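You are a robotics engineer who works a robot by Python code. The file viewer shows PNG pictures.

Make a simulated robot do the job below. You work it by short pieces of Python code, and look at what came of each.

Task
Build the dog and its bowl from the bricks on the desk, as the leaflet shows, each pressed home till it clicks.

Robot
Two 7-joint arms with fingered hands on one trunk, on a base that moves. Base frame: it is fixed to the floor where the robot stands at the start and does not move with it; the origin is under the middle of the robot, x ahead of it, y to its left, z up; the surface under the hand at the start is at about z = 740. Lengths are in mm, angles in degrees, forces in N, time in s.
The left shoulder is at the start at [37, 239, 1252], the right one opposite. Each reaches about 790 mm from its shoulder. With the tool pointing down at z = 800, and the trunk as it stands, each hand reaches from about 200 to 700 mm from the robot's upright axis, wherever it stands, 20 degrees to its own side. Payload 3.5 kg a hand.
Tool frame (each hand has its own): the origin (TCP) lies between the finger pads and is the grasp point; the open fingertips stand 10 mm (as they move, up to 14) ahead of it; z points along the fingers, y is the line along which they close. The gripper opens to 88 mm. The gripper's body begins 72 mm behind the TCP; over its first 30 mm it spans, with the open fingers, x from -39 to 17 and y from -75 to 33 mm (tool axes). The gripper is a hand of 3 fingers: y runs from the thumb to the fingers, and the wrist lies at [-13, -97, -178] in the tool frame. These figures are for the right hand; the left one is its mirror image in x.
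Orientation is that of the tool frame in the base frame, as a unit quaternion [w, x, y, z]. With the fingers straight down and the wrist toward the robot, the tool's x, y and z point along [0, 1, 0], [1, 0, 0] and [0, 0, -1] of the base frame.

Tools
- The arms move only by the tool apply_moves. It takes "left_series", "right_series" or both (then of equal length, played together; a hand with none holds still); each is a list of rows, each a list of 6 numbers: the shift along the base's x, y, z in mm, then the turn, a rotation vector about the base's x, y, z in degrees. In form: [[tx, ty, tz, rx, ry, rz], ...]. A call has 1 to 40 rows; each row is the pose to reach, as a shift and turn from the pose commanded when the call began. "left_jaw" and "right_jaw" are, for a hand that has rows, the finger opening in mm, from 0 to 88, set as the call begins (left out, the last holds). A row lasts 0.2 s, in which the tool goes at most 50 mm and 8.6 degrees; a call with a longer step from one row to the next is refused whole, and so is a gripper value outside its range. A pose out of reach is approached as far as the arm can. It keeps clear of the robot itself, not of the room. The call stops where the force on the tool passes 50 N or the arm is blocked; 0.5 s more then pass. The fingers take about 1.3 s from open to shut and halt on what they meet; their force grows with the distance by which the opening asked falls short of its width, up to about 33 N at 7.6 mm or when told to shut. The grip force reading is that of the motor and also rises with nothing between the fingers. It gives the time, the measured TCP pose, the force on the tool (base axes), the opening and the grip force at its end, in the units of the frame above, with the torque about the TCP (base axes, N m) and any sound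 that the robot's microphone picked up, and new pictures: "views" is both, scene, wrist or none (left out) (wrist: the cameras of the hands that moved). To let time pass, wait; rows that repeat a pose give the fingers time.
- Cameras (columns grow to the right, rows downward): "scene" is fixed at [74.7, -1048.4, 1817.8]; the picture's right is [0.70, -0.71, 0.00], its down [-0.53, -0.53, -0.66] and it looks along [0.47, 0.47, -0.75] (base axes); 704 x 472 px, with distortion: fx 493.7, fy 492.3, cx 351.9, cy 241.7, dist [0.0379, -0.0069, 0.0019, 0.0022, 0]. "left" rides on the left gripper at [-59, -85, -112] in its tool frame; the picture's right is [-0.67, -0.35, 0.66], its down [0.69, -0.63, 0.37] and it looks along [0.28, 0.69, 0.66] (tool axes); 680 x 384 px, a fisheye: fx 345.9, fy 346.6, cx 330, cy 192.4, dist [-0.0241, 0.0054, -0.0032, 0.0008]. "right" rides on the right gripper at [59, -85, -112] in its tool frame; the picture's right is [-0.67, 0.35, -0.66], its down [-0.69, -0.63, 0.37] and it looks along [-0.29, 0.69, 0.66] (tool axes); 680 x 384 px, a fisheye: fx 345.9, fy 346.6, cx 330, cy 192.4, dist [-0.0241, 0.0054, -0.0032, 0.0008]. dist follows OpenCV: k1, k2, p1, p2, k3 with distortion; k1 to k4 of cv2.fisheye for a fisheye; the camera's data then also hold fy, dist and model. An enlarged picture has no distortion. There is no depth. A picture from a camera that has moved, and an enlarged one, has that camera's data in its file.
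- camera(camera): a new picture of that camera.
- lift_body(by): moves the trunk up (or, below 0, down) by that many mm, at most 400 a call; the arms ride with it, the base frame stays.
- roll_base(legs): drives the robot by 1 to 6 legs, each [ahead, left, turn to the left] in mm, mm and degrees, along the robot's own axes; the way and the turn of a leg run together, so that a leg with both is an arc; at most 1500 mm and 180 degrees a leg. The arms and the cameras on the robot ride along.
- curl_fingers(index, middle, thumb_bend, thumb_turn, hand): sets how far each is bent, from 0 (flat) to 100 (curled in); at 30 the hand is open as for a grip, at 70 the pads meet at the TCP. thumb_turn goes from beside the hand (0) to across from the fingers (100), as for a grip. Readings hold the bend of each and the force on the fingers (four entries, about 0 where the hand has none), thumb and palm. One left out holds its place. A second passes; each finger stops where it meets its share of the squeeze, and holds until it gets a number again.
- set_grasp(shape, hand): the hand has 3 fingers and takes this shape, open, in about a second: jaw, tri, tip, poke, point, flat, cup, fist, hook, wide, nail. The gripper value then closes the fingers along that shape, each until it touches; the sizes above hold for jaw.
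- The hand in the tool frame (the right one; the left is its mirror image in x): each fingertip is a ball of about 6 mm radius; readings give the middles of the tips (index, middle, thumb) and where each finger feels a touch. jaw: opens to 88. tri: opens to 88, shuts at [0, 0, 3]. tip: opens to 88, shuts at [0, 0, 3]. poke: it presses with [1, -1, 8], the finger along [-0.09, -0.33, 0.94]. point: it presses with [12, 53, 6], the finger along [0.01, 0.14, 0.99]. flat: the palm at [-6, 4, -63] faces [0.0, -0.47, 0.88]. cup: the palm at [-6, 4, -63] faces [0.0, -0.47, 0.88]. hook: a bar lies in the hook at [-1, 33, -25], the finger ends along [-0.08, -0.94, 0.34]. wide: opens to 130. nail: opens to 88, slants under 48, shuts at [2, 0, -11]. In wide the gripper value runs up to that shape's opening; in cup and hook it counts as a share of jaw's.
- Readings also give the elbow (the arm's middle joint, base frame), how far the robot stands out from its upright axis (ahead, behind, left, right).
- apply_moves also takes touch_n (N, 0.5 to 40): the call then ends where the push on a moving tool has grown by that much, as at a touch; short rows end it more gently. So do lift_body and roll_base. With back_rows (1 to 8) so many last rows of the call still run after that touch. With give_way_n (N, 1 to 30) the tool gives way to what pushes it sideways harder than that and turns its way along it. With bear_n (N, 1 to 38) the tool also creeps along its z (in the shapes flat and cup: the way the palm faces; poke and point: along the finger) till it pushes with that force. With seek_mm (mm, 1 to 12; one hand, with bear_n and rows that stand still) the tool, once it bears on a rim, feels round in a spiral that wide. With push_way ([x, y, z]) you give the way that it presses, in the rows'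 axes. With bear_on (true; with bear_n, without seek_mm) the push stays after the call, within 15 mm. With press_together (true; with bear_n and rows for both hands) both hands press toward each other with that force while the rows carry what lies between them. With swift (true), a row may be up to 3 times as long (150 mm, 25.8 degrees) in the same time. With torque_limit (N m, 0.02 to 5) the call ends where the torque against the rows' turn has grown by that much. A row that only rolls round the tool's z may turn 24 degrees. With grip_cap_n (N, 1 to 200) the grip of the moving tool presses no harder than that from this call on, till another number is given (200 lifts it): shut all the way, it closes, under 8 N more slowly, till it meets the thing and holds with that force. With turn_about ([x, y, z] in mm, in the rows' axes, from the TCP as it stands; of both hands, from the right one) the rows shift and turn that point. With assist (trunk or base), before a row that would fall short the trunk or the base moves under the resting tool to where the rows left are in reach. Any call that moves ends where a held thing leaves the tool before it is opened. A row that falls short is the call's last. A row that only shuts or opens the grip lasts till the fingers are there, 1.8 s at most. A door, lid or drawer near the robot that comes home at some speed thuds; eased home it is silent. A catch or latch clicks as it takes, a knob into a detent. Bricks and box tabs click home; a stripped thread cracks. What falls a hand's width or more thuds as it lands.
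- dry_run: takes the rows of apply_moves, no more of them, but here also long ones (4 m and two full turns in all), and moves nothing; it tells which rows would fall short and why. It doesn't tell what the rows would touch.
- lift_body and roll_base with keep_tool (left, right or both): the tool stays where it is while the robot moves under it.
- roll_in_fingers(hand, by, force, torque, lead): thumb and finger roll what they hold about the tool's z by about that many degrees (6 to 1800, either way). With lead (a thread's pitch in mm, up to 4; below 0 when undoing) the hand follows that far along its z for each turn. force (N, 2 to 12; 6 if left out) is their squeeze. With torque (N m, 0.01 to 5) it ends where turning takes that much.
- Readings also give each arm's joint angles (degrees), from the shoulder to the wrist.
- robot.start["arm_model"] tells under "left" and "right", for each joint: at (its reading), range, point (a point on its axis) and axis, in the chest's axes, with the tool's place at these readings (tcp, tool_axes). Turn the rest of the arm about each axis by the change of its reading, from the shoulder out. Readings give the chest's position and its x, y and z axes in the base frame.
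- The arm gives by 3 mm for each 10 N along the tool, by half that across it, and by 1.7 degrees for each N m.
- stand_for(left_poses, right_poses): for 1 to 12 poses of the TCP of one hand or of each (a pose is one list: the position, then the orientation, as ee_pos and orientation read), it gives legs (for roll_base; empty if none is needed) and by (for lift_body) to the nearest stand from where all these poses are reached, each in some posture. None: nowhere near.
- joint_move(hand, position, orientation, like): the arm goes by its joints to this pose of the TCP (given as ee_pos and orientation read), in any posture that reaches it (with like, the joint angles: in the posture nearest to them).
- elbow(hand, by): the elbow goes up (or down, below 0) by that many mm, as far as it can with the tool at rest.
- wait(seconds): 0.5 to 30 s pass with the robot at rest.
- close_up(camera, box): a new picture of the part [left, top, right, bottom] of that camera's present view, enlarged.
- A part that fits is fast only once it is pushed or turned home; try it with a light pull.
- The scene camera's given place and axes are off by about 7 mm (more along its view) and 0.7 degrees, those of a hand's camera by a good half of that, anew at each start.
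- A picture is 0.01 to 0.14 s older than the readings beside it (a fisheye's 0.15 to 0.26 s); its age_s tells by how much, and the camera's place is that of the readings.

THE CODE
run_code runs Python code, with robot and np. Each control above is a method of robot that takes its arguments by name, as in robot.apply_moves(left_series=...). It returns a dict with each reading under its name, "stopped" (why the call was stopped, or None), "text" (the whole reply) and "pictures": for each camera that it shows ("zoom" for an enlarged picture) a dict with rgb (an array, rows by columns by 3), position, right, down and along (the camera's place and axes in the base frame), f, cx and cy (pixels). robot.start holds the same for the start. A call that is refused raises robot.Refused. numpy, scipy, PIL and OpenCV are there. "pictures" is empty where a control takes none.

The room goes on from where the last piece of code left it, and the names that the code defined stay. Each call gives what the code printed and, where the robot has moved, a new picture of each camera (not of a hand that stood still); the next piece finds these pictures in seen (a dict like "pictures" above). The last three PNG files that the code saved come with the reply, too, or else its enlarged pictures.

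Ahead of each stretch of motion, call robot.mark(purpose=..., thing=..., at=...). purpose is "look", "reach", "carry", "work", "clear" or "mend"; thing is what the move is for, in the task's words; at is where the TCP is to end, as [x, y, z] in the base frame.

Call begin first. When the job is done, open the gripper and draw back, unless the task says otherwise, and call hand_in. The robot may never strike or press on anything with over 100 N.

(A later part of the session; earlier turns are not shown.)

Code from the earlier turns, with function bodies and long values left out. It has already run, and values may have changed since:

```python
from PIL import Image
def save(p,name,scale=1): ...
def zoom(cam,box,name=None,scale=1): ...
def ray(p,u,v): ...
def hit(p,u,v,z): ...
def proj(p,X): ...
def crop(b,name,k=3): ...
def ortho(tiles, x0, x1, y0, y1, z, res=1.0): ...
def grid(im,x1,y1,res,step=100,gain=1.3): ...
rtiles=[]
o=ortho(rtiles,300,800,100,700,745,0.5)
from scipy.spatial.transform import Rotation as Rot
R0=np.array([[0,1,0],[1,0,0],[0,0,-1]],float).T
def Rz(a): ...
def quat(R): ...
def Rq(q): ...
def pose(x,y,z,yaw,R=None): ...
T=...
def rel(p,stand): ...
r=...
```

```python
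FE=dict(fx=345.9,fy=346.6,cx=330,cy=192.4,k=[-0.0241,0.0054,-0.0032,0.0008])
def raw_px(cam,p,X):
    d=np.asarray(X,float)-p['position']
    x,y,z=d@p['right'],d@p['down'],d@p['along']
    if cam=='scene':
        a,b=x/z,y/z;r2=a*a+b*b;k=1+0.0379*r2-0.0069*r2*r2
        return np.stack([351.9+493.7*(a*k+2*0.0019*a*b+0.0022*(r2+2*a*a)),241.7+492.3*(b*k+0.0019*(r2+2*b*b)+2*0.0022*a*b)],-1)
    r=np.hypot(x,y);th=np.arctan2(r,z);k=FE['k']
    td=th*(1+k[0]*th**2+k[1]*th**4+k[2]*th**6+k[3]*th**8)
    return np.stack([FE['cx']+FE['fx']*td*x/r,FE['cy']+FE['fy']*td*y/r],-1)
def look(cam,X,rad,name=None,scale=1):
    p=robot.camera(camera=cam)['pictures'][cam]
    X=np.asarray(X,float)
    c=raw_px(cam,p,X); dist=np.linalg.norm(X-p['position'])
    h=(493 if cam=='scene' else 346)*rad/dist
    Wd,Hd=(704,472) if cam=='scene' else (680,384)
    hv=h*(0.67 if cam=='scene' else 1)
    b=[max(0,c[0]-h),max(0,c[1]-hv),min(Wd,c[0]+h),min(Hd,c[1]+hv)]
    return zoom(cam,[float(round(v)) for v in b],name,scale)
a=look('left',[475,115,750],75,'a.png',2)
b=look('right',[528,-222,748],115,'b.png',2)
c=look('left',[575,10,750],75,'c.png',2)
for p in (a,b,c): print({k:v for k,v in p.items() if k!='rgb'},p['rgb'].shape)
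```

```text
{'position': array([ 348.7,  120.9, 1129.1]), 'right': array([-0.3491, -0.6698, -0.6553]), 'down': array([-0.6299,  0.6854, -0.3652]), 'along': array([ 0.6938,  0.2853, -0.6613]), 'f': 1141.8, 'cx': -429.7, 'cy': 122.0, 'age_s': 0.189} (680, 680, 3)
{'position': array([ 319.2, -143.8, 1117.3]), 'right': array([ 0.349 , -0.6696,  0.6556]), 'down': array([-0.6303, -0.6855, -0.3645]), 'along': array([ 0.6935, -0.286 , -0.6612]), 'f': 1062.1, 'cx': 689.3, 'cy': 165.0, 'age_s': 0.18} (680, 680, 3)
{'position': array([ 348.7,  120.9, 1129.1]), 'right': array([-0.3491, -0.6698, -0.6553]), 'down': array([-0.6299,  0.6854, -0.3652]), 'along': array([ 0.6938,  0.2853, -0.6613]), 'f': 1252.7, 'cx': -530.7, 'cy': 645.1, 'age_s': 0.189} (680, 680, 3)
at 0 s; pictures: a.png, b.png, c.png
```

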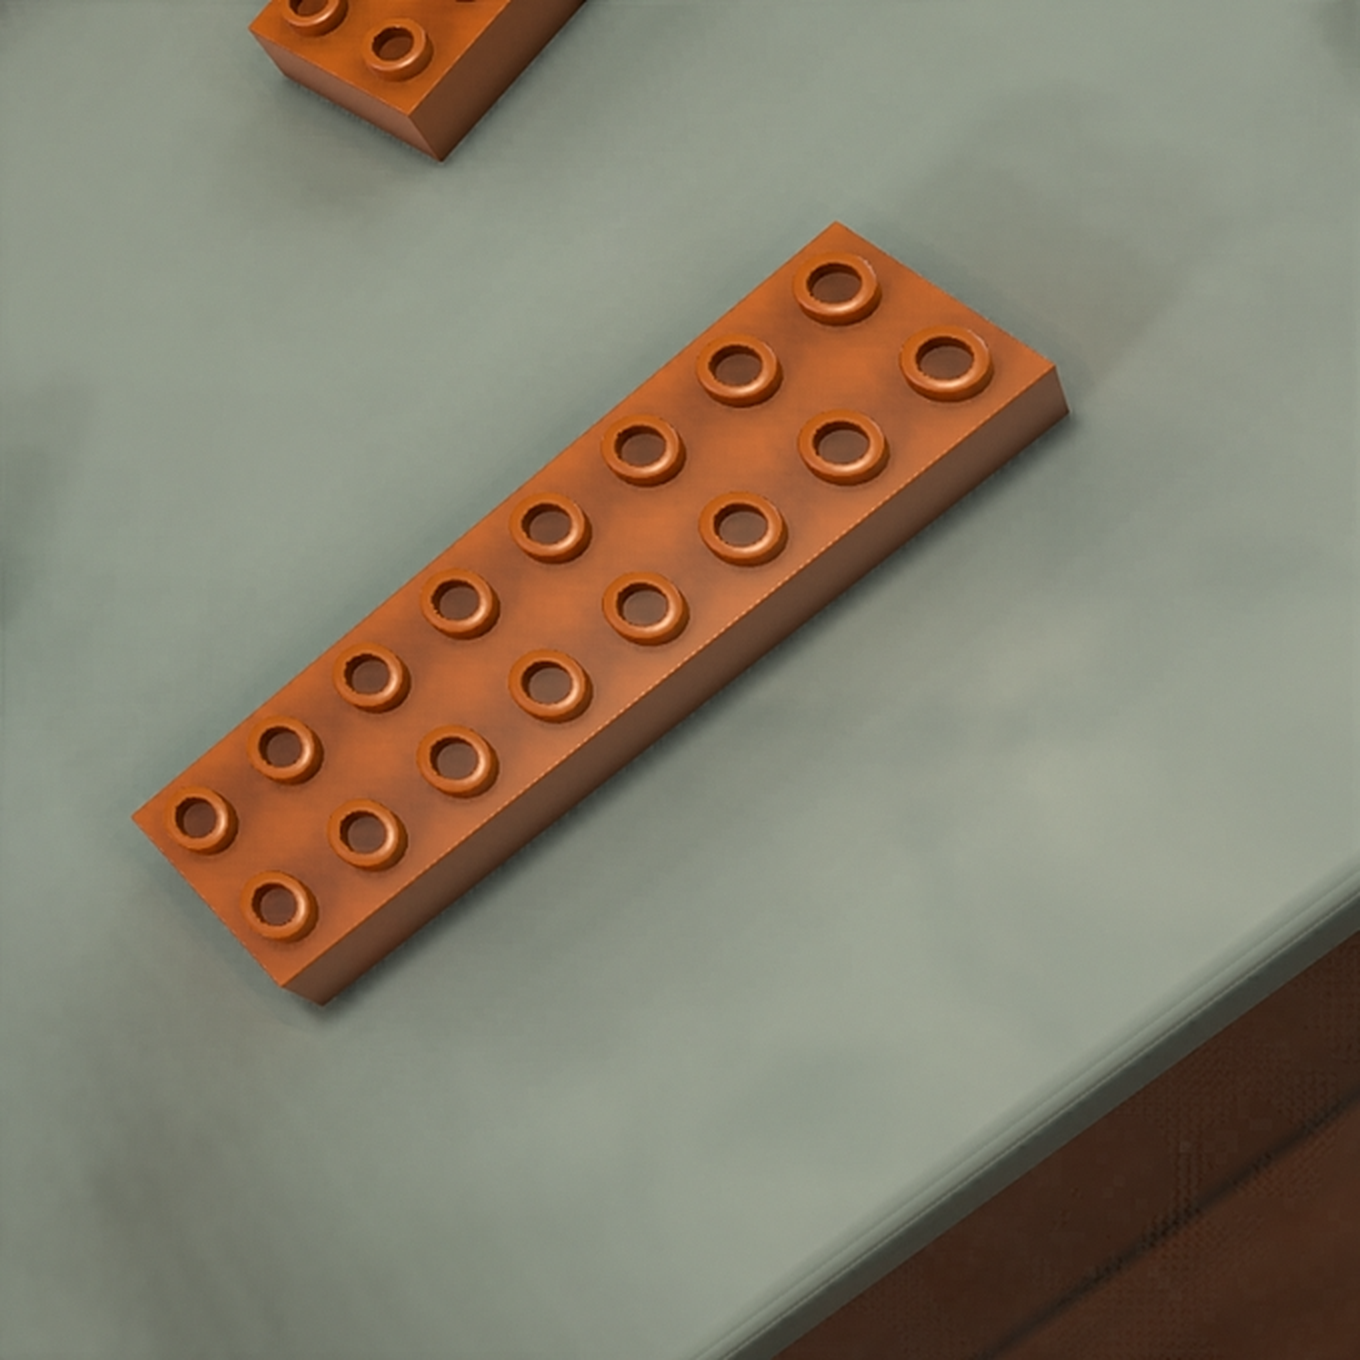

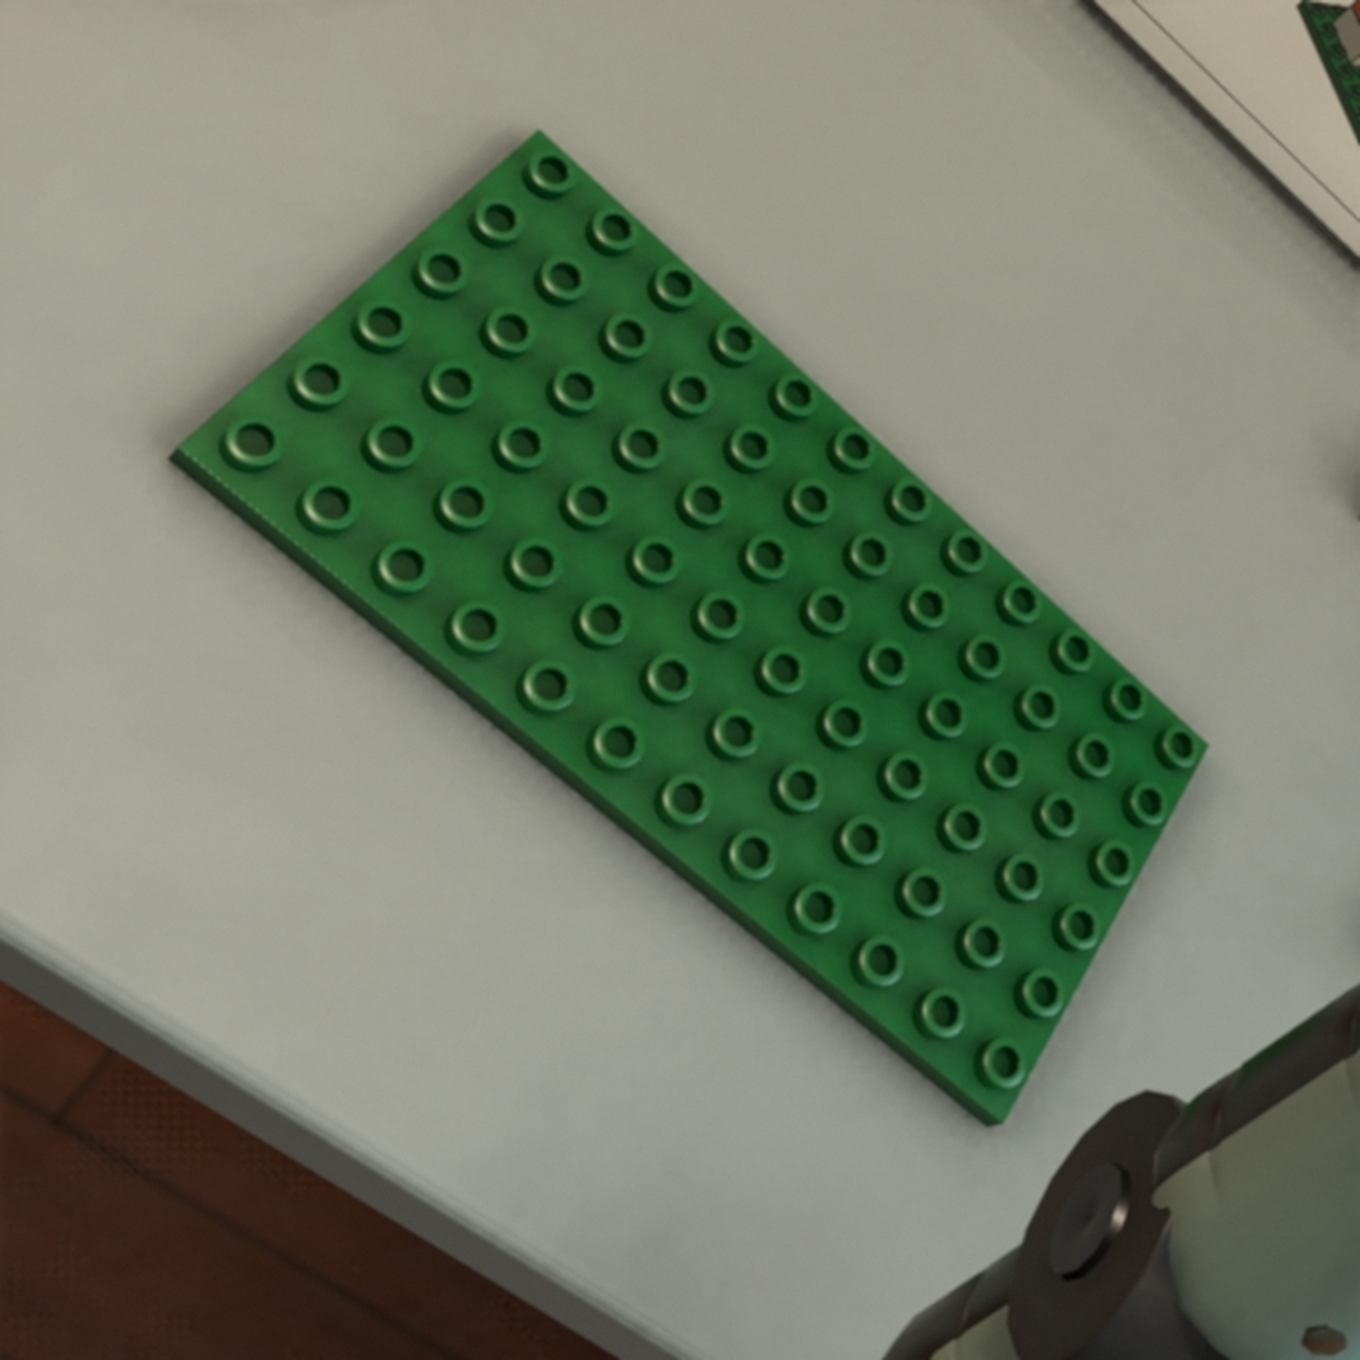

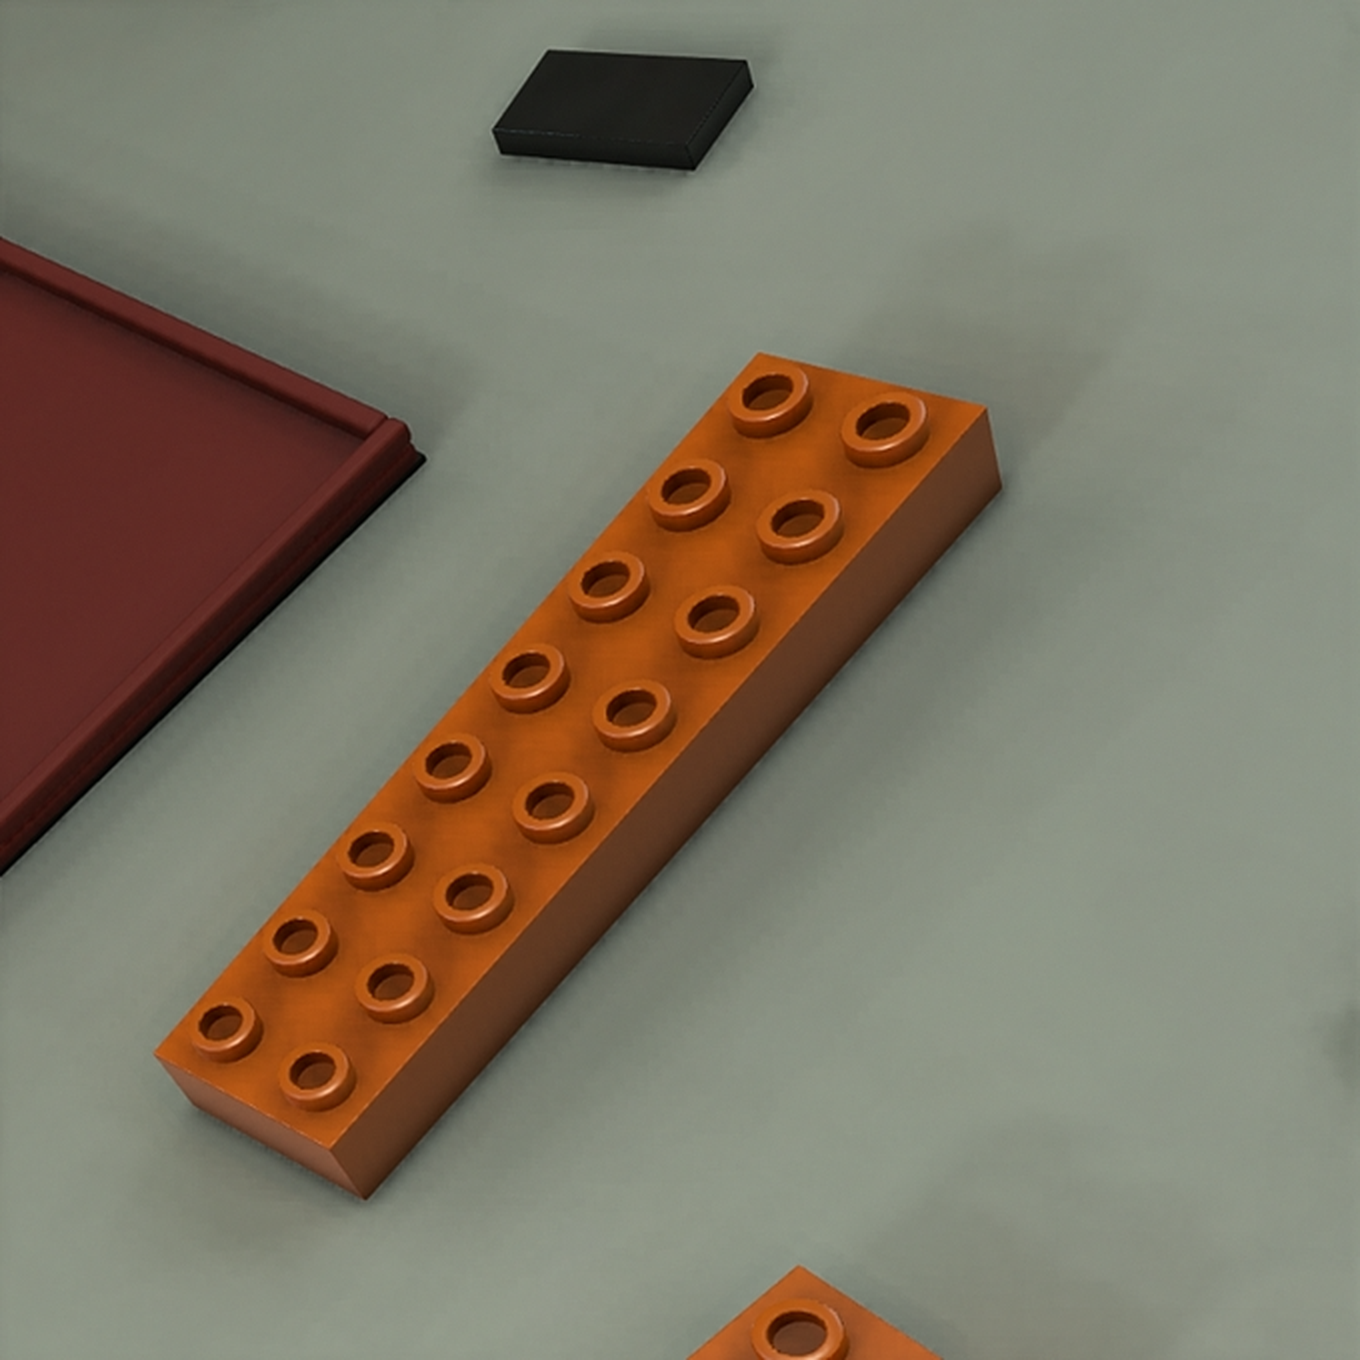

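```python
src='''
import numpy as np, cv2
from scipy.spatial.transform import Rotation as Rot
from scipy.optimize import least_squares
from scipy.ndimage import map_coordinates, gaussian_filter
from PIL import Image
G=dict(P=16.0,SR=4.7,SH=4.5,SI=3.1,GAP=0.1,HB=19.2,HP=6.4,LIP=3.2)
def proj(p,X):
    d=np.asarray(X,float)-p['position']; z=d@p['along']
    return np.stack([p['cx']+p['f']*(d@p['right'])/z,p['cy']+p['f']*(d@p['down'])/z],-1)
def T4(R,t):
    T=np.eye(4);T[:3,:3]=R;T[:3,3]=t;return T
def Txy(x,y,z,yaw): return T4(Rot.from_euler('z',yaw,degrees=True).as_matrix(),[x,y,z])
def app(T,X): return np.asarray(X,float)@T[:3,:3].T+T[:3,3]
def desc(T):
    e=Rot.from_matrix(T[:3,:3]).as_euler('ZYX',degrees=True)
    return np.round(np.r_[T[:3,3],e],2).tolist()
class M:
    def __init__(s,nx,ny,kind='brick',thin=False):
        s.nx,s.ny,s.kind,s.thin=nx,ny,kind,thin; s.build()
    def build(s):
        P=G['P'];h=s.h=G['HP'] if s.thin else G['HB']
        a=s.a=s.nx*P/2-G['GAP'];b=s.b=s.ny*P/2-G['GAP']
        st=[((i-(s.nx-1)/2)*P,(j-(s.ny-1)/2)*P) for i in range(s.nx) for j in range(s.ny)]
        if s.kind=='tile': st=[]
        if s.kind=='slope': st=[q for q in st if q[0]<0]
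        s.studs=np.array(st).reshape(-1,2)
        s.cyl=[(x,y,G['SR'],h,h+G['SH']) for x,y in st]
        s.planes=None; E=[]
        if s.kind=='round':
            s.cyl.append((0,0,a,0,h))
        else:
            prof=[(-a,0),(a,0),(a,h),(-a,h)] if s.kind!='slope' else [(-a,0),(a,0),(a,G['LIP']),(0,h),(-a,h)]
            pl=[(np.array([0,1.,0]),b),(np.array([0,-1.,0]),b)]
            for k,(x,z) in enumerate(prof):
                x2,z2=prof[(k+1)%len(prof)]
                n=np.array([z2-z,0,-(x2-x)],float);n/=np.linalg.norm(n);pl.append((n,n@[x,0,z]))
                E+=[((x,-b,z),(x,b,z)),((x,-b,z),(x2,-b,z2)),((x,b,z),(x2,b,z2))]
            s.planes=pl
        s.E=E
    def samples(s,c,step=1.5):
        X=[];D=[];K=[]
        def line(p,q,k):
            p=np.array(p,float);q=np.array(q,float);L=np.linalg.norm(q-p);n=max(2,int(L/step))
            t=(np.arange(n)+.5)/n;X.append(p+t[:,None]*(q-p));D.append(np.tile((q-p)/L,(n,1)));K.append(np.full(n,k))
        def circ(x,y,r,z,k):
            n=max(8,int(2*np.pi*r/step));t=np.arange(n)*2*np.pi/n
            X.append(np.c_[x+r*np.cos(t),y+r*np.sin(t),np.full(n,z)]);D.append(np.c_[-np.sin(t),np.cos(t),np.zeros(n)]);K.append(np.full(n,k))
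        for p,q in s.E: line(p,q,0)
        for (x,y,r,z0,z1) in s.cyl:
            stud=r<6
            circ(x,y,r,z1,1 if stud else 0);circ(x,y,r,z0,3 if stud else 0)
            if stud: circ(x,y,G['SI'],z1,2)
            else:
                d=np.hypot(c[0]-x,c[1]-y)
                if d>r*1.1:
                    a0=np.arctan2(c[1]-y,c[0]-x);da=np.arccos(r/d)
                    for aa in(a0-da,a0+da): line((x+r*np.cos(aa),y+r*np.sin(aa),z0),(x+r*np.cos(aa),y+r*np.sin(aa),z1),0)
        return np.vstack(X),np.vstack(D),np.concatenate(K)
    def blocks(s,c,X,e=0.12):
        # is the segment c->X (model frame) cut by this solid grown by -e
        d=X-c;out=np.zeros(len(X),bool)
        if s.planes:
            t0=np.zeros(len(X));t1=np.ones(len(X))
            for n,o in s.planes:
                dn=d@n;num=o-e-c@n;dn=np.where(np.abs(dn)<1e-9,1e-9,dn);t=num/dn
                t0=np.where(dn<0,np.maximum(t0,t),t0);t1=np.where(dn>0,np.minimum(t1,t),t1)
            out|=t0<t1
        A=d[:,0]**2+d[:,1]**2+1e-12;dz=np.where(np.abs(d[:,2])<1e-9,1e-9,d[:,2])
        for (x,y,r,z0,z1) in s.cyl:
            ox,oy=c[0]-x,c[1]-y;B=ox*d[:,0]+oy*d[:,1];C=ox*ox+oy*oy-(r-e)**2;q=B*B-A*C
            sq=np.sqrt(np.maximum(q,0));ta=(z0+e-c[2])/dz;tb=(z1-e-c[2])/dz
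            t0=np.maximum(np.maximum((-B-sq)/A,np.minimum(ta,tb)),0);t1=np.minimum(np.minimum((-B+sq)/A,np.maximum(ta,tb)),1)
            out|=(q>0)&(t0<t1)
        return out
def caps_block(c,X,caps):
    out=np.zeros(len(X),bool);d=X-c;L=np.linalg.norm(d,axis=1);u=d/L[:,None]
    for (q,r) in caps:
        w=np.asarray(q)-c;t=u@w;dist2=w@w-t*t
        out|=(dist2<r*r)&(t-np.sqrt(np.maximum(r*r-dist2,0))<L+1.0)
    return out
def visible(p,parts,T,occ=(),caps=(),step=1.5,kinds=(0,1,2,3)):
    # parts: list of (model, T in group). returns points and tangents in the group frame
    c=p['position'];XS=[];DS=[];KS=[]
    for m,Tm in parts:
        W=T@Tm;X,D,K=m.samples(app(np.linalg.inv(W),c),step)
        XS.append(app(Tm,X));DS.append(D@Tm[:3,:3].T);KS.append(K)
    X=np.vstack(XS);D=np.vstack(DS);K=np.concatenate(KS)
    Xw=app(T,X);uv=proj(p,Xw);h,w=p['rgb'].shape[:2]
    ok=(uv[:,0]>4)&(uv[:,0]<w-5)&(uv[:,1]>4)&(uv[:,1]<h-5)&((Xw-c)@p['along']>1)&np.isin(K,kinds)
    X,D,K,Xw,uv=X[ok],D[ok],K[ok],Xw[ok],uv[ok]
    ok=np.ones(len(X),bool)
    for m,W in [(m,T@Tm) for m,Tm in parts]:
        I=np.linalg.inv(W);ok&=~m.blocks(app(I,c),app(I,Xw))
    for m,W in occ:
        I=np.linalg.inv(W);ok&=~m.blocks(app(I,c),app(I,Xw),-0.6)
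    if len(caps): ok&=~caps_block(c,Xw,caps)
    if 'mask' in p: ok&=p['mask'][uv[:,1].astype(int),uv[:,0].astype(int)]==0
    return X[ok],D[ok],K[ok]
def grads(p,sig):
    key=('g',sig)
    if key not in p:
        im=np.log(p['rgb'].astype(np.float32)+12)
        im=cv2.GaussianBlur(im,(0,0),sig)
        p[key]=(cv2.Sobel(im,cv2.CV_32F,1,0,ksize=3)/8,cv2.Sobel(im,cv2.CV_32F,0,1,ksize=3)/8)
    return p[key]
def gsample(p,sig,uv,n):
    gx,gy=grads(p,sig);u=uv[...,0].astype(np.float32);v=uv[...,1].astype(np.float32)
    a=cv2.remap(gx,u,v,cv2.INTER_LINEAR);b=cv2.remap(gy,u,v,cv2.INTER_LINEAR)
    gn=a*n[:,None,0,None]+b*n[:,None,1,None];gt=-a*n[:,None,1,None]+b*n[:,None,0,None]
    gn=np.linalg.norm(gn,axis=-1);gt=np.linalg.norm(gt,axis=-1)
    return np.maximum(gn-gt,0)*sig
def normals(p,Xw,Dw):
    uv=proj(p,Xw);t=proj(p,Xw+0.1*Dw)-uv;t/=np.linalg.norm(t,axis=1)[:,None]+1e-12
    return uv,np.c_[-t[:,1],t[:,0]]
def match(p,X,D,T,wmm):
    Xw=app(T,X);uv,n=normals(p,Xw,D@T[:3,:3].T)
    ppm=p['f']/np.mean((Xw-p['position'])@p['along']);w=max(2.0,wmm*ppm)
    s=np.arange(-np.ceil(w),np.ceil(w)+.01,0.5)
    g=gsample(p,1.0 if w<7 else 1.5,uv[:,None]+s[None,:,None]*n[:,None],n)
    pk=np.zeros_like(g,bool);pk[:,1:-1]=(g[:,1:-1]>=g[:,:-2])&(g[:,1:-1]>g[:,2:])
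    sc=np.where(pk,np.sqrt(g)*np.exp(-.5*(s/w*1.2)**2),0);k=np.clip(sc.argmax(1),1,len(s)-2);r=np.arange(len(k))
    g0,g1,g2=g[r,k-1],g[r,k],g[r,k+1];off=s[k]+0.5*np.clip(0.5*(g0-g2)/(g0-2*g1+g2-1e-9),-1,1)
    wt=np.where(sc[r,k]>0,np.clip((g1-0.008)/0.04,0,1),0)
    return uv+off[:,None]*n,n,wt,ppm
def step_T(T,x,dof):
    v=np.zeros(6);v[list(dof)]=x
    return T4(Rot.from_rotvec(np.radians(v[3:])).as_matrix()@T[:3,:3],T[:3,3]+v[:3])
def score(p,X,D,T,sig=2.0):
    uv,n=normals(p,app(T,X),D@T[:3,:3].T)
    return np.mean(np.minimum(gsample(p,sig,uv[:,None],n),0.06))
def coarse(p,parts,T,rng=8,yr=8,occ=(),caps=(),st=1.0,ys=3):
    X,D,K=visible(p,parts,T,occ,caps,2.0)
    if len(X)>900: i=np.random.default_rng(0).choice(len(X),900,False);X,D=X[i],D[i]
    ppm=p['f']/((T[:3,3]-p['position'])@p['along']);sig=float(np.clip(round(ppm*0.45),1,3))
    g=np.arange(-rng,rng+.01,st);dx,dy=[a.ravel() for a in np.meshgrid(g,g)];best=(-1,T)
    for a in np.arange(-yr,yr+.01,ys) if yr else [0]:
        T1=step_T(T,[a],[5]);Xw=app(T1,X);_,n=normals(p,Xw,D@T1[:3,:3].T)
        uv=proj(p,Xw[:,None]+np.c_[dx,dy,0*dx][None])
        s=np.minimum(gsample(p,sig,uv,n),0.06).mean(0);k=s.argmax()
        if s[k]>best[0]: best=(s[k],step_T(T1,[dx[k],dy[k]],[0,1]))
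    return best[1]
def fit(ps,parts,T,dof=(0,1,5),ws=(1.5,1.0,0.7,0.5,0.4),occ=(),caps=None,kinds=(0,1,2,3),prior=None):
    if isinstance(ps,dict): ps=[ps]
    if isinstance(parts,M): parts=[(parts,np.eye(4))]
    Tin=T.copy()
    for w in ws:
        ob=[]
        for p in ps:
            X,D,K=visible(p,parts,T,occ,p.get('caps',()) if caps is None else caps,1.2,kinds)
            if len(X)<5: continue
            q,n,wt,ppm=match(p,X,D,T,w);ob.append((p,X,q,n,wt,ppm))
        def res(x):
            T1=step_T(T,x,dof)
            r=[np.sqrt(wt)*np.sum((proj(p,app(T1,X))-q)*n,1)/ppm for p,X,q,n,wt,ppm in ob]
            if prior is not None:
                e=np.r_[T1[:3,3]-Tin[:3,3],np.degrees(Rot.from_matrix(T1[:3,:3]@Tin[:3,:3].T).as_rotvec())]
                r.append(np.repeat(e*np.array(prior)/5,25))
            return np.concatenate(r)
        s=least_squares(res,np.zeros(len(dof)),loss='cauchy',f_scale=w/3,diff_step=None,x_scale=1.0)
        T=step_T(T,s.x,dof)
    wt=np.concatenate([o[4] for o in ob]);r=s.fun[:len(wt)][wt>0.3]
    return T,dict(n=len(wt),used=int((wt>0.3).sum()),med=round(float(np.median(np.abs(r))),3),ob=ob)
def overlay(p,items,name=None,scale=2,occ=(),gain=1.3):
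    im=cv2.resize(np.clip(p['rgb']*float(gain),0,255).astype(np.uint8),None,fx=scale,fy=scale,interpolation=cv2.INTER_CUBIC)
    cols=[(255,0,255),(0,255,255),(255,255,0),(255,0,0)]
    for k,(parts,T) in enumerate(items):
        if isinstance(parts,M): parts=[(parts,np.eye(4))]
        X,D,K=visible(p,parts,T,occ if k==0 else (),p.get('caps',()),1.0)
        for u,v in (proj(p,app(T,X))+.5)*scale-.5: cv2.circle(im,(int(round(u*4)),int(round(v*4))),4,cols[k%4],-1,cv2.LINE_AA,2)
    if name: Image.fromarray(im).save(name)
    return im
'''
open('vis.py','w').write(src); exec(src)
I4=np.eye(4)
m28=M(8,2); mpl=M(12,6,thin=True)
def pnp(p,X,uv):
    K=np.array([[p['f'],0,p['cx']],[0,p['f'],p['cy']],[0,0,1]])
    ok,rv,tv=cv2.solvePnP(np.float64(X),np.float64(uv),K,None,flags=cv2.SOLVEPNP_SQPNP)
    ok,rv,tv=cv2.solvePnP(np.float64(X),np.float64(uv),K,None,rv,tv,True)
    C=T4(np.c_[p['right'],p['down'],p['along']],p['position'])
    return C@T4(cv2.Rodrigues(rv)[0],tv.ravel())
A,B=63.9,15.9
Tc=pnp(c,[[-A,B,19.2],[-A,-B,19.2],[A,-B,19.2],[A,B,19.2],[-A,-B,0],[A,-B,0]],np.array([[155,1053],[331,1148],[987,408],[757,352],[366,1200],[1002,487]])/2-.25)
print(desc(Tc))
Tc,inf=fit(c,m28,Tc,dof=range(6),kinds=(0,));print(desc(Tc),inf['med'])
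overlay(c,[(m28,Tc)],'a.png')
Tb=pnp(b,[[-95.9,47.9,6.4],[-95.9,-47.9,6.4],[95.9,-47.9,6.4],[95.9,47.9,6.4]],np.array([[539,129],[179,448],[1003,1119],[1208,745]])/2-.25)
Tb,inf=fit(b,mpl,Tb,dof=range(6),kinds=(0,));print(desc(Tb),inf['med'])
overlay(b,[(mpl,Tb)],'b.png')
```

```text
[569.44, 14.58, 745.05, -80.86, -0.49, 0.22]
[570.16, 14.19, 743.79, -81.29, -1.21, 0.0] 0.051
[529.42, -220.63, 738.21, -90.75, -0.56, -0.15] 0.054
at 0 s; pictures: a.png, b.png
```

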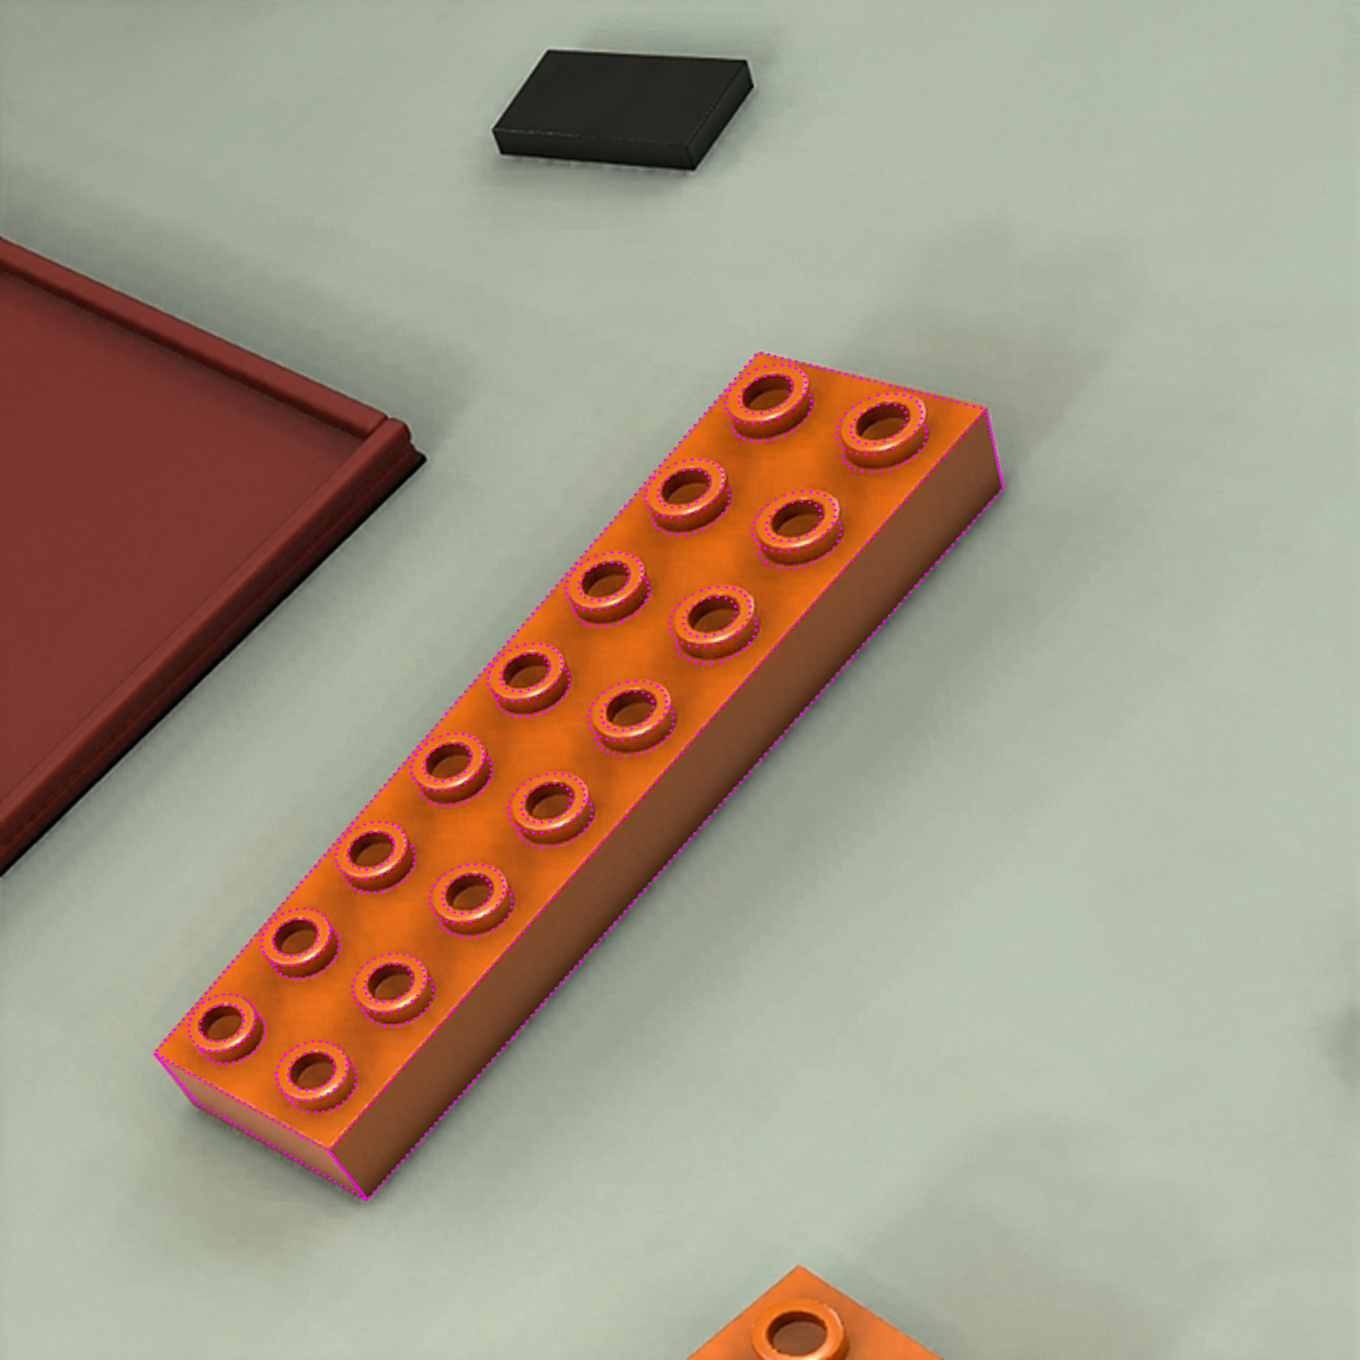

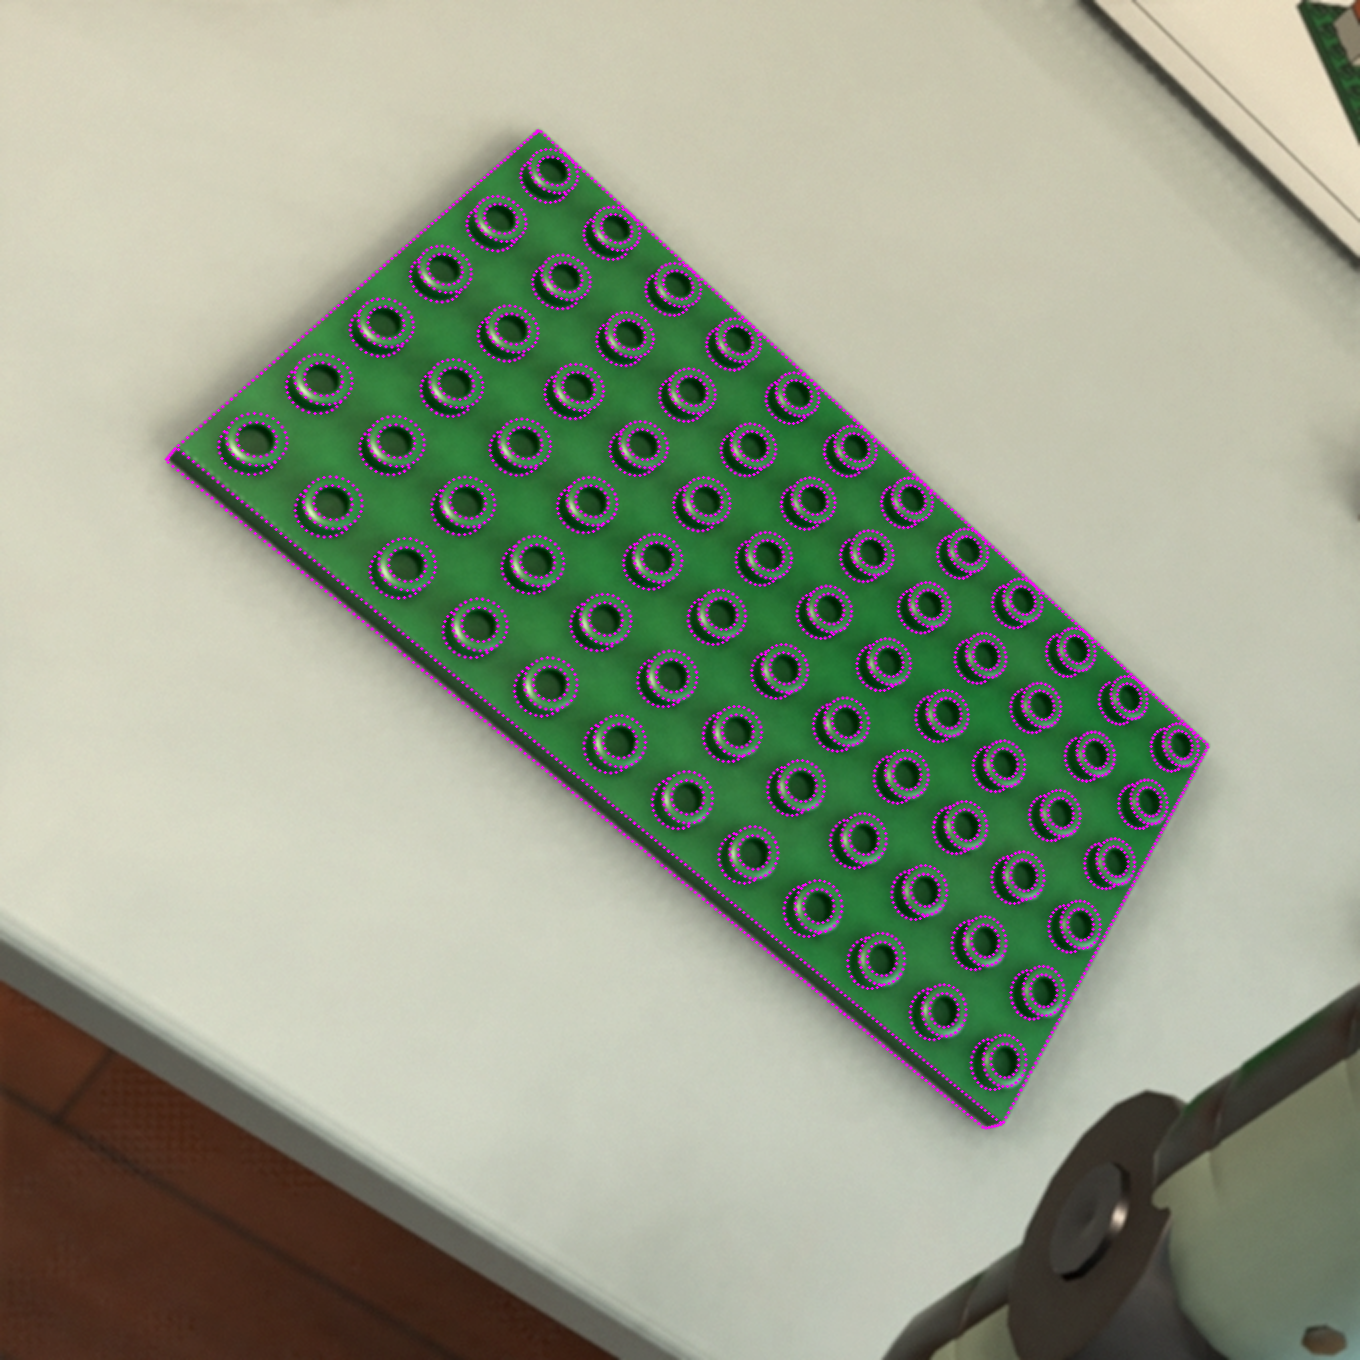

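```python
st=robot.start
def tool(r,h): return T4(Rq(r[h+'_orientation']),r[h+'_ee_pos'])
def camT(p):
    R=np.c_[p['right'],p['down'],p['along']];U,_,V=np.linalg.svd(R)
    return T4(U@V,p['position'])
for h in('right','left'):
    Tt=tool(st,h); print(np.round(np.linalg.inv(Tt)@camT(st['pictures'][h]),3))
ims=[]
for h in('right','left'):
    Tt=tool(st,h);tips=app(Tt,st[h+'_fingertips']);row=[]
    for X in (tips[:2].mean(0),tips[2]):
        p=look(h,X,25)
        im=np.clip(p['rgb']*1.6,0,255).astype(np.uint8).copy()
        for t in tips:
            u=(t-p['position']);u/=np.linalg.norm(u);e1=np.cross(u,[0,0,1]);e1/=np.linalg.norm(e1);e2=np.cross(u,e1)
            aa=np.linspace(0,6.28,60)
            for q in proj(p,t+6*(np.cos(aa)[:,None]*e1+np.sin(aa)[:,None]*e2)): cv2.circle(im,(int(q[0]),int(q[1])),1,(255,0,255),-1)
        row.append(im)
    ims.append(np.hstack(row))
Image.fromarray(np.vstack(ims)).save('a.png')
```

```text
[[  -0.67    -0.685   -0.286   60.2  ]
 [   0.347   -0.629    0.695  -84.615]
 [  -0.657    0.366    0.659 -111.161]
 [   0.       0.       0.       1.   ]]
[[  -0.67     0.685    0.285  -59.2  ]
 [  -0.349   -0.63     0.694  -86.6  ]
 [   0.655    0.365    0.661 -112.5  ]
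 [   0.       0.       0.       1.   ]]
at 0 s; pictures: a.png
```

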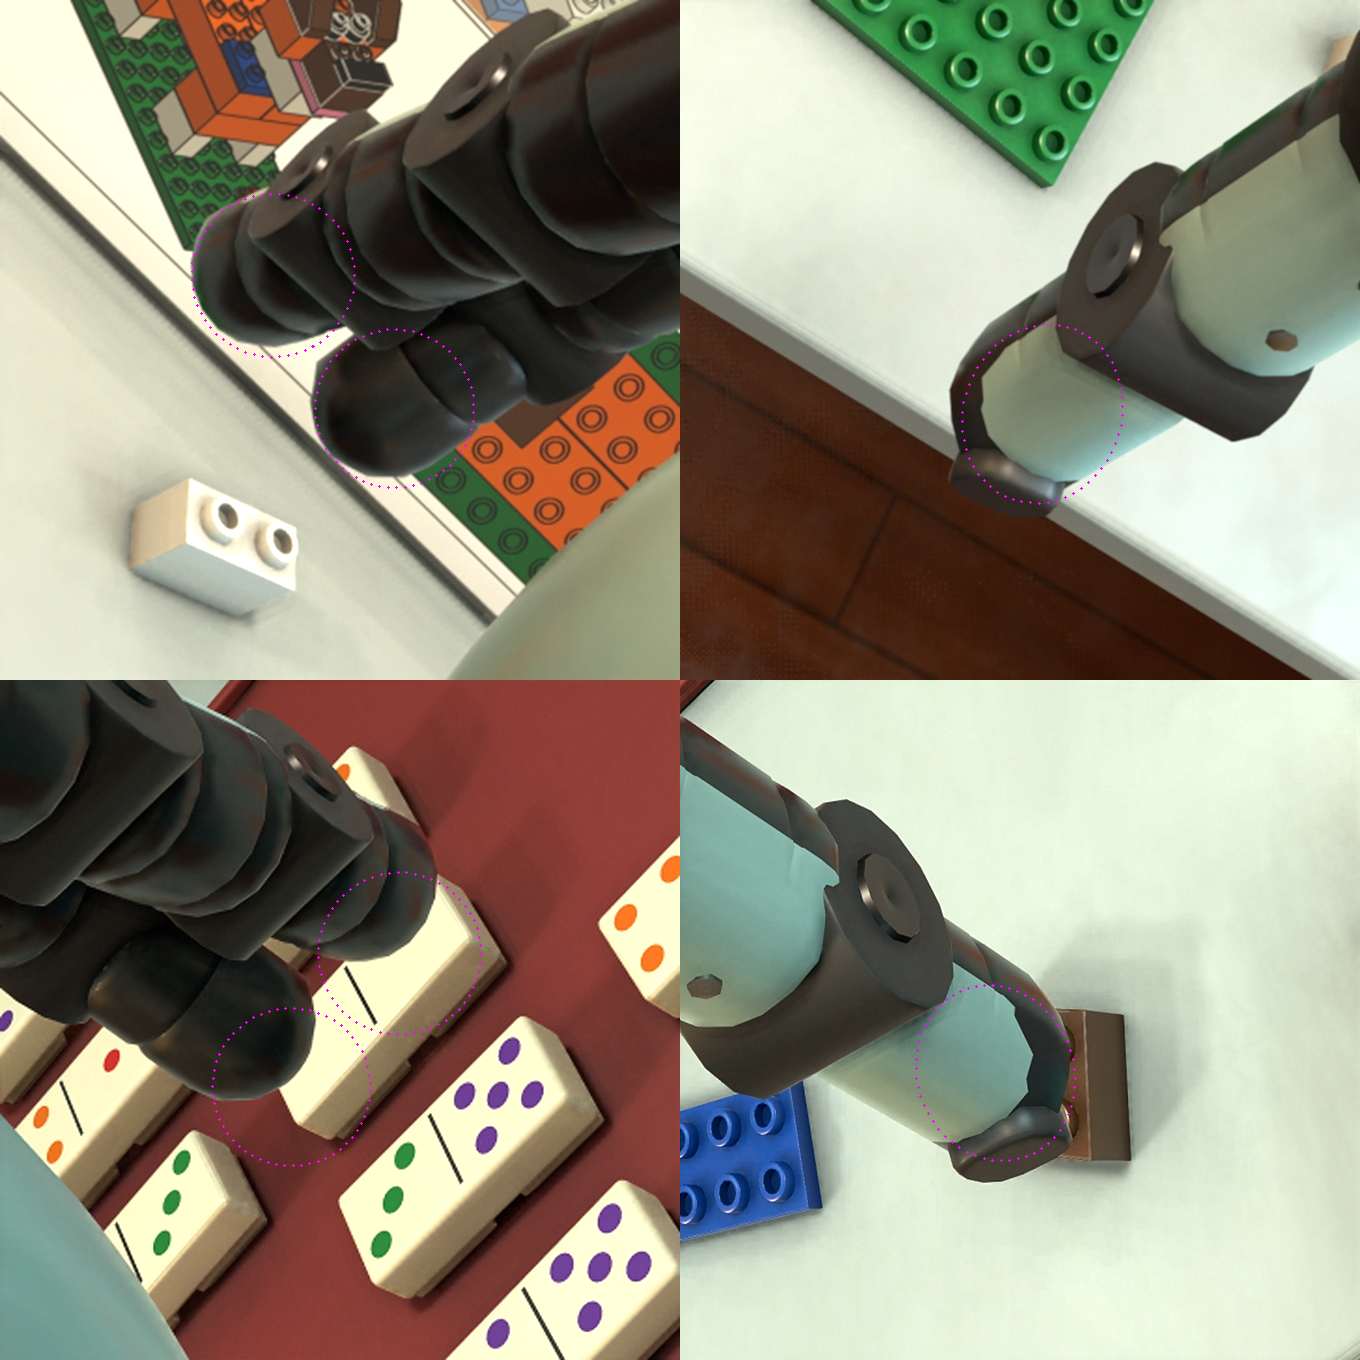

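```python
MOD=dict(plate=mpl,wA=M(2,1),wB=M(2,1),wC=M(2,1),red=M(2,2,'round'),o1=M(4,2),o2=M(4,2),o3=M(4,2),L1=m28,L2=m28,
 tail=M(2,2,'slope'),blue=M(4,2,thin=True),w23=M(3,2),pink=M(4,2,thin=True),br=M(2,2),e1=M(1,1,'round',True),e2=M(1,1,'round',True),tile=M(2,1,'tile',True),ear1=M(2,1,'slope'),ear2=M(2,1,'slope'))
CORR={k:np.zeros(6) for k in('scene','left','right')}
def dT(v): return T4(Rot.from_rotvec(np.radians(v[3:])).as_matrix(),v[:3])
def setcam(p,C): p['position']=C[:3,3].copy();p['right'],p['down'],p['along']=C[:3,0].copy(),C[:3,1].copy(),C[:3,2].copy()
def corr(p,cam=None):
    if 'C0' not in p: p['C0']=camT(p);p['cam']=cam
    setcam(p,p['C0']@dT(CORR[p['cam']]));return p
def look(cam,X,rad,name=None,scale=1,base=None):
    p=corr(robot.camera(camera=cam)['pictures'][cam],cam) if base is None else base
    X=np.asarray(X,float)
    c=raw_px(cam,p,X); dist=np.linalg.norm(X-p['position'])
    h=(493 if cam=='scene' else 346)*rad/dist
    Wd,Hd=(704,472) if cam=='scene' else (680,384)
    hv=h*(0.67 if cam=='scene' else 1)
    b=[max(0,c[0]-h),max(0,c[1]-hv),min(Wd,c[0]+h),min(Hd,c[1]+hv)]
    return corr(zoom(cam,[float(round(v)) for v in b],name,scale),cam)
ZT=738.5
INI={'right':dict(plate=(529,-221,-90.7),L1=(571,13,-81),L2=(472,109,-89),wB=(672,-338,-68),wC=(535,179,-55),o1=(545,-532,-116),tile=(656,-80,15),ear1=(466,-27,65)),
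'left':dict(plate=(530,-226,-90.7),L1=(570,13,-81),L2=(473,116,-89),wC=(540,193,-55),tile=(661,-80,15),ear1=(466,-28,65),blue=(497,417,-107),wB=(675,-340,-68)),
'scene':dict(plate=(551,-202,-90.7),wA=(593,-380,-90),wB=(695,-320,-68),o1=(563,-513,-116),tile=(682,-60,15),ear1=(487,-10,65),pink=(785,-624,40),o2=(981,-548,-7),w23=(998,-443,-78),o3=(893,-1084,20),tail=(810,-812,80),ear2=(1008,-619,150),red=(979,-757,0),e1=(853,-631,0),e2=(1036,-684,0))}
OBS=[];th=[]
def thumb(p,parts,T,r=None,sz=330,occ=(),txt=''):
    im=overlay(p,[(parts,T)],None,2,occ)
    c=proj(p,app(T,[0,0,8]))*2;m=parts if isinstance(parts,M) else parts[0][0]
    r=r or np.hypot(m.a,m.b)+12
    h=int(2*r*p['f']/((T[:3,3]-p['position'])@p['along']))
    im=cv2.getRectSubPix(im,(2*h,2*h),(float(c[0]),float(c[1])));im=cv2.resize(im,(sz,sz),interpolation=cv2.INTER_AREA)
    cv2.putText(im,txt,(4,16),0,0.55,(255,255,255),2);return im
def sheet(th,name,n=5):
    th=list(th)+[np.zeros_like(th[0])]*(-len(th)%n)
    Image.fromarray(np.vstack([np.hstack(th[i:i+n]) for i in range(0,len(th),n)])).save(name)
F0={}
for cam,D in INI.items():
    z={'right':738.5,'left':744,'scene':740}[cam]
    for k,(x,y,a) in D.items():
        m=MOD[k];p=look(cam,[x,y,z+8],max(np.hypot(m.a,m.b)*1.4+15,60 if cam!='scene' else 130))
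        T=coarse(p,[(m,I4)],Txy(x,y,z,a),rng=7,yr=9 if k!='red' else 45,ys=3 if k!='red' else 7.5)
        T,inf=fit(p,m,T,dof=(0,1,5) if k!='plate' else (0,1,2,5))
        F0[cam,k]=(p,T);print(cam,k,desc(T),inf['med'],inf['used'],inf['n'])
        th.append(thumb(p,m,T,txt=cam+' '+k))
sheet(th[:16],'a.png',4);sheet(th[16:],'b.png',4)
```

```text
right plate [529.1, -220.44, 738.87, -90.47, 0.0, 0.0] 0.284 4032 4508
right L1 [568.41, 13.9, 738.5, -80.57, 0.0, 0.0] 0.302 1091 1284
right L2 [471.01, 112.34, 738.5, -87.7, 0.0, 0.0] 0.43 1140 1294
right wB [675.13, -339.48, 738.5, -66.33, 0.0, 0.0] 0.099 214 269
right wC [539.35, 185.94, 738.5, -54.05, 0.0, 0.0] 0.136 202 262
right o1 [546.13, -533.12, 738.5, -114.55, 0.0, 0.0] 0.141 590 689
right tile [657.79, -79.36, 738.5, 15.35, 0.0, 0.0] 0.064 64 134
right ear1 [466.82, -25.89, 738.5, 62.92, 0.0, 0.0] 0.11 182 228
left plate [528.85, -220.21, 746.83, -90.55, 0.0, 0.0] 0.232 4074 4442
left L1 [570.02, 14.43, 744.0, -80.67, 0.0, 0.0] 0.159 1217 1301
left L2 [471.41, 115.03, 744.0, -87.63, 0.0, 0.0] 0.201 1144 1260
left wC [540.99, 189.92, 744.0, -54.13, 0.0, 0.0] 0.085 247 272
left tile [659.96, -79.55, 744.0, 16.11, 0.0, 0.0] 0.19 119 132
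left ear1 [466.97, -26.68, 744.0, 63.08, 0.0, 0.0] 0.077 185 214
left blue [496.73, 413.5, 744.0, -107.05, 0.0, 0.0] 0.126 634 678
Traceback (most recent call last):
  File "code14", line 38, in <module>
    m=MOD[k];p=look(cam,[x,y,z+8],max(np.hypot(m.a,m.b)*1.4+15,60 if cam!='scene' else 130))
               ~~~~^^^^^^^^^^^^^^^^^^^^^^^^^^^^^^^^^^^^^^^^^^^^^^^^^^^^^^^^^^^^^^^^^^^^^^^^^
  File "code14", line 18, in look
    return corr(zoom(cam,[float(round(v)) for v in b],name,scale),cam)
                ~~~~^^^^^^^^^^^^^^^^^^^^^^^^^^^^^^^^^^^^^^^^^^^^^
  File "code2", line 3, in zoom
    r=robot.close_up(camera=cam,box=list(box)); p=r['pictures']['zoom']
Refused: -8.0 is not a number from 0 to 384
at 0 s; pictures: 231_zoom.png, 233_zoom.png, 235_zoom.png
```

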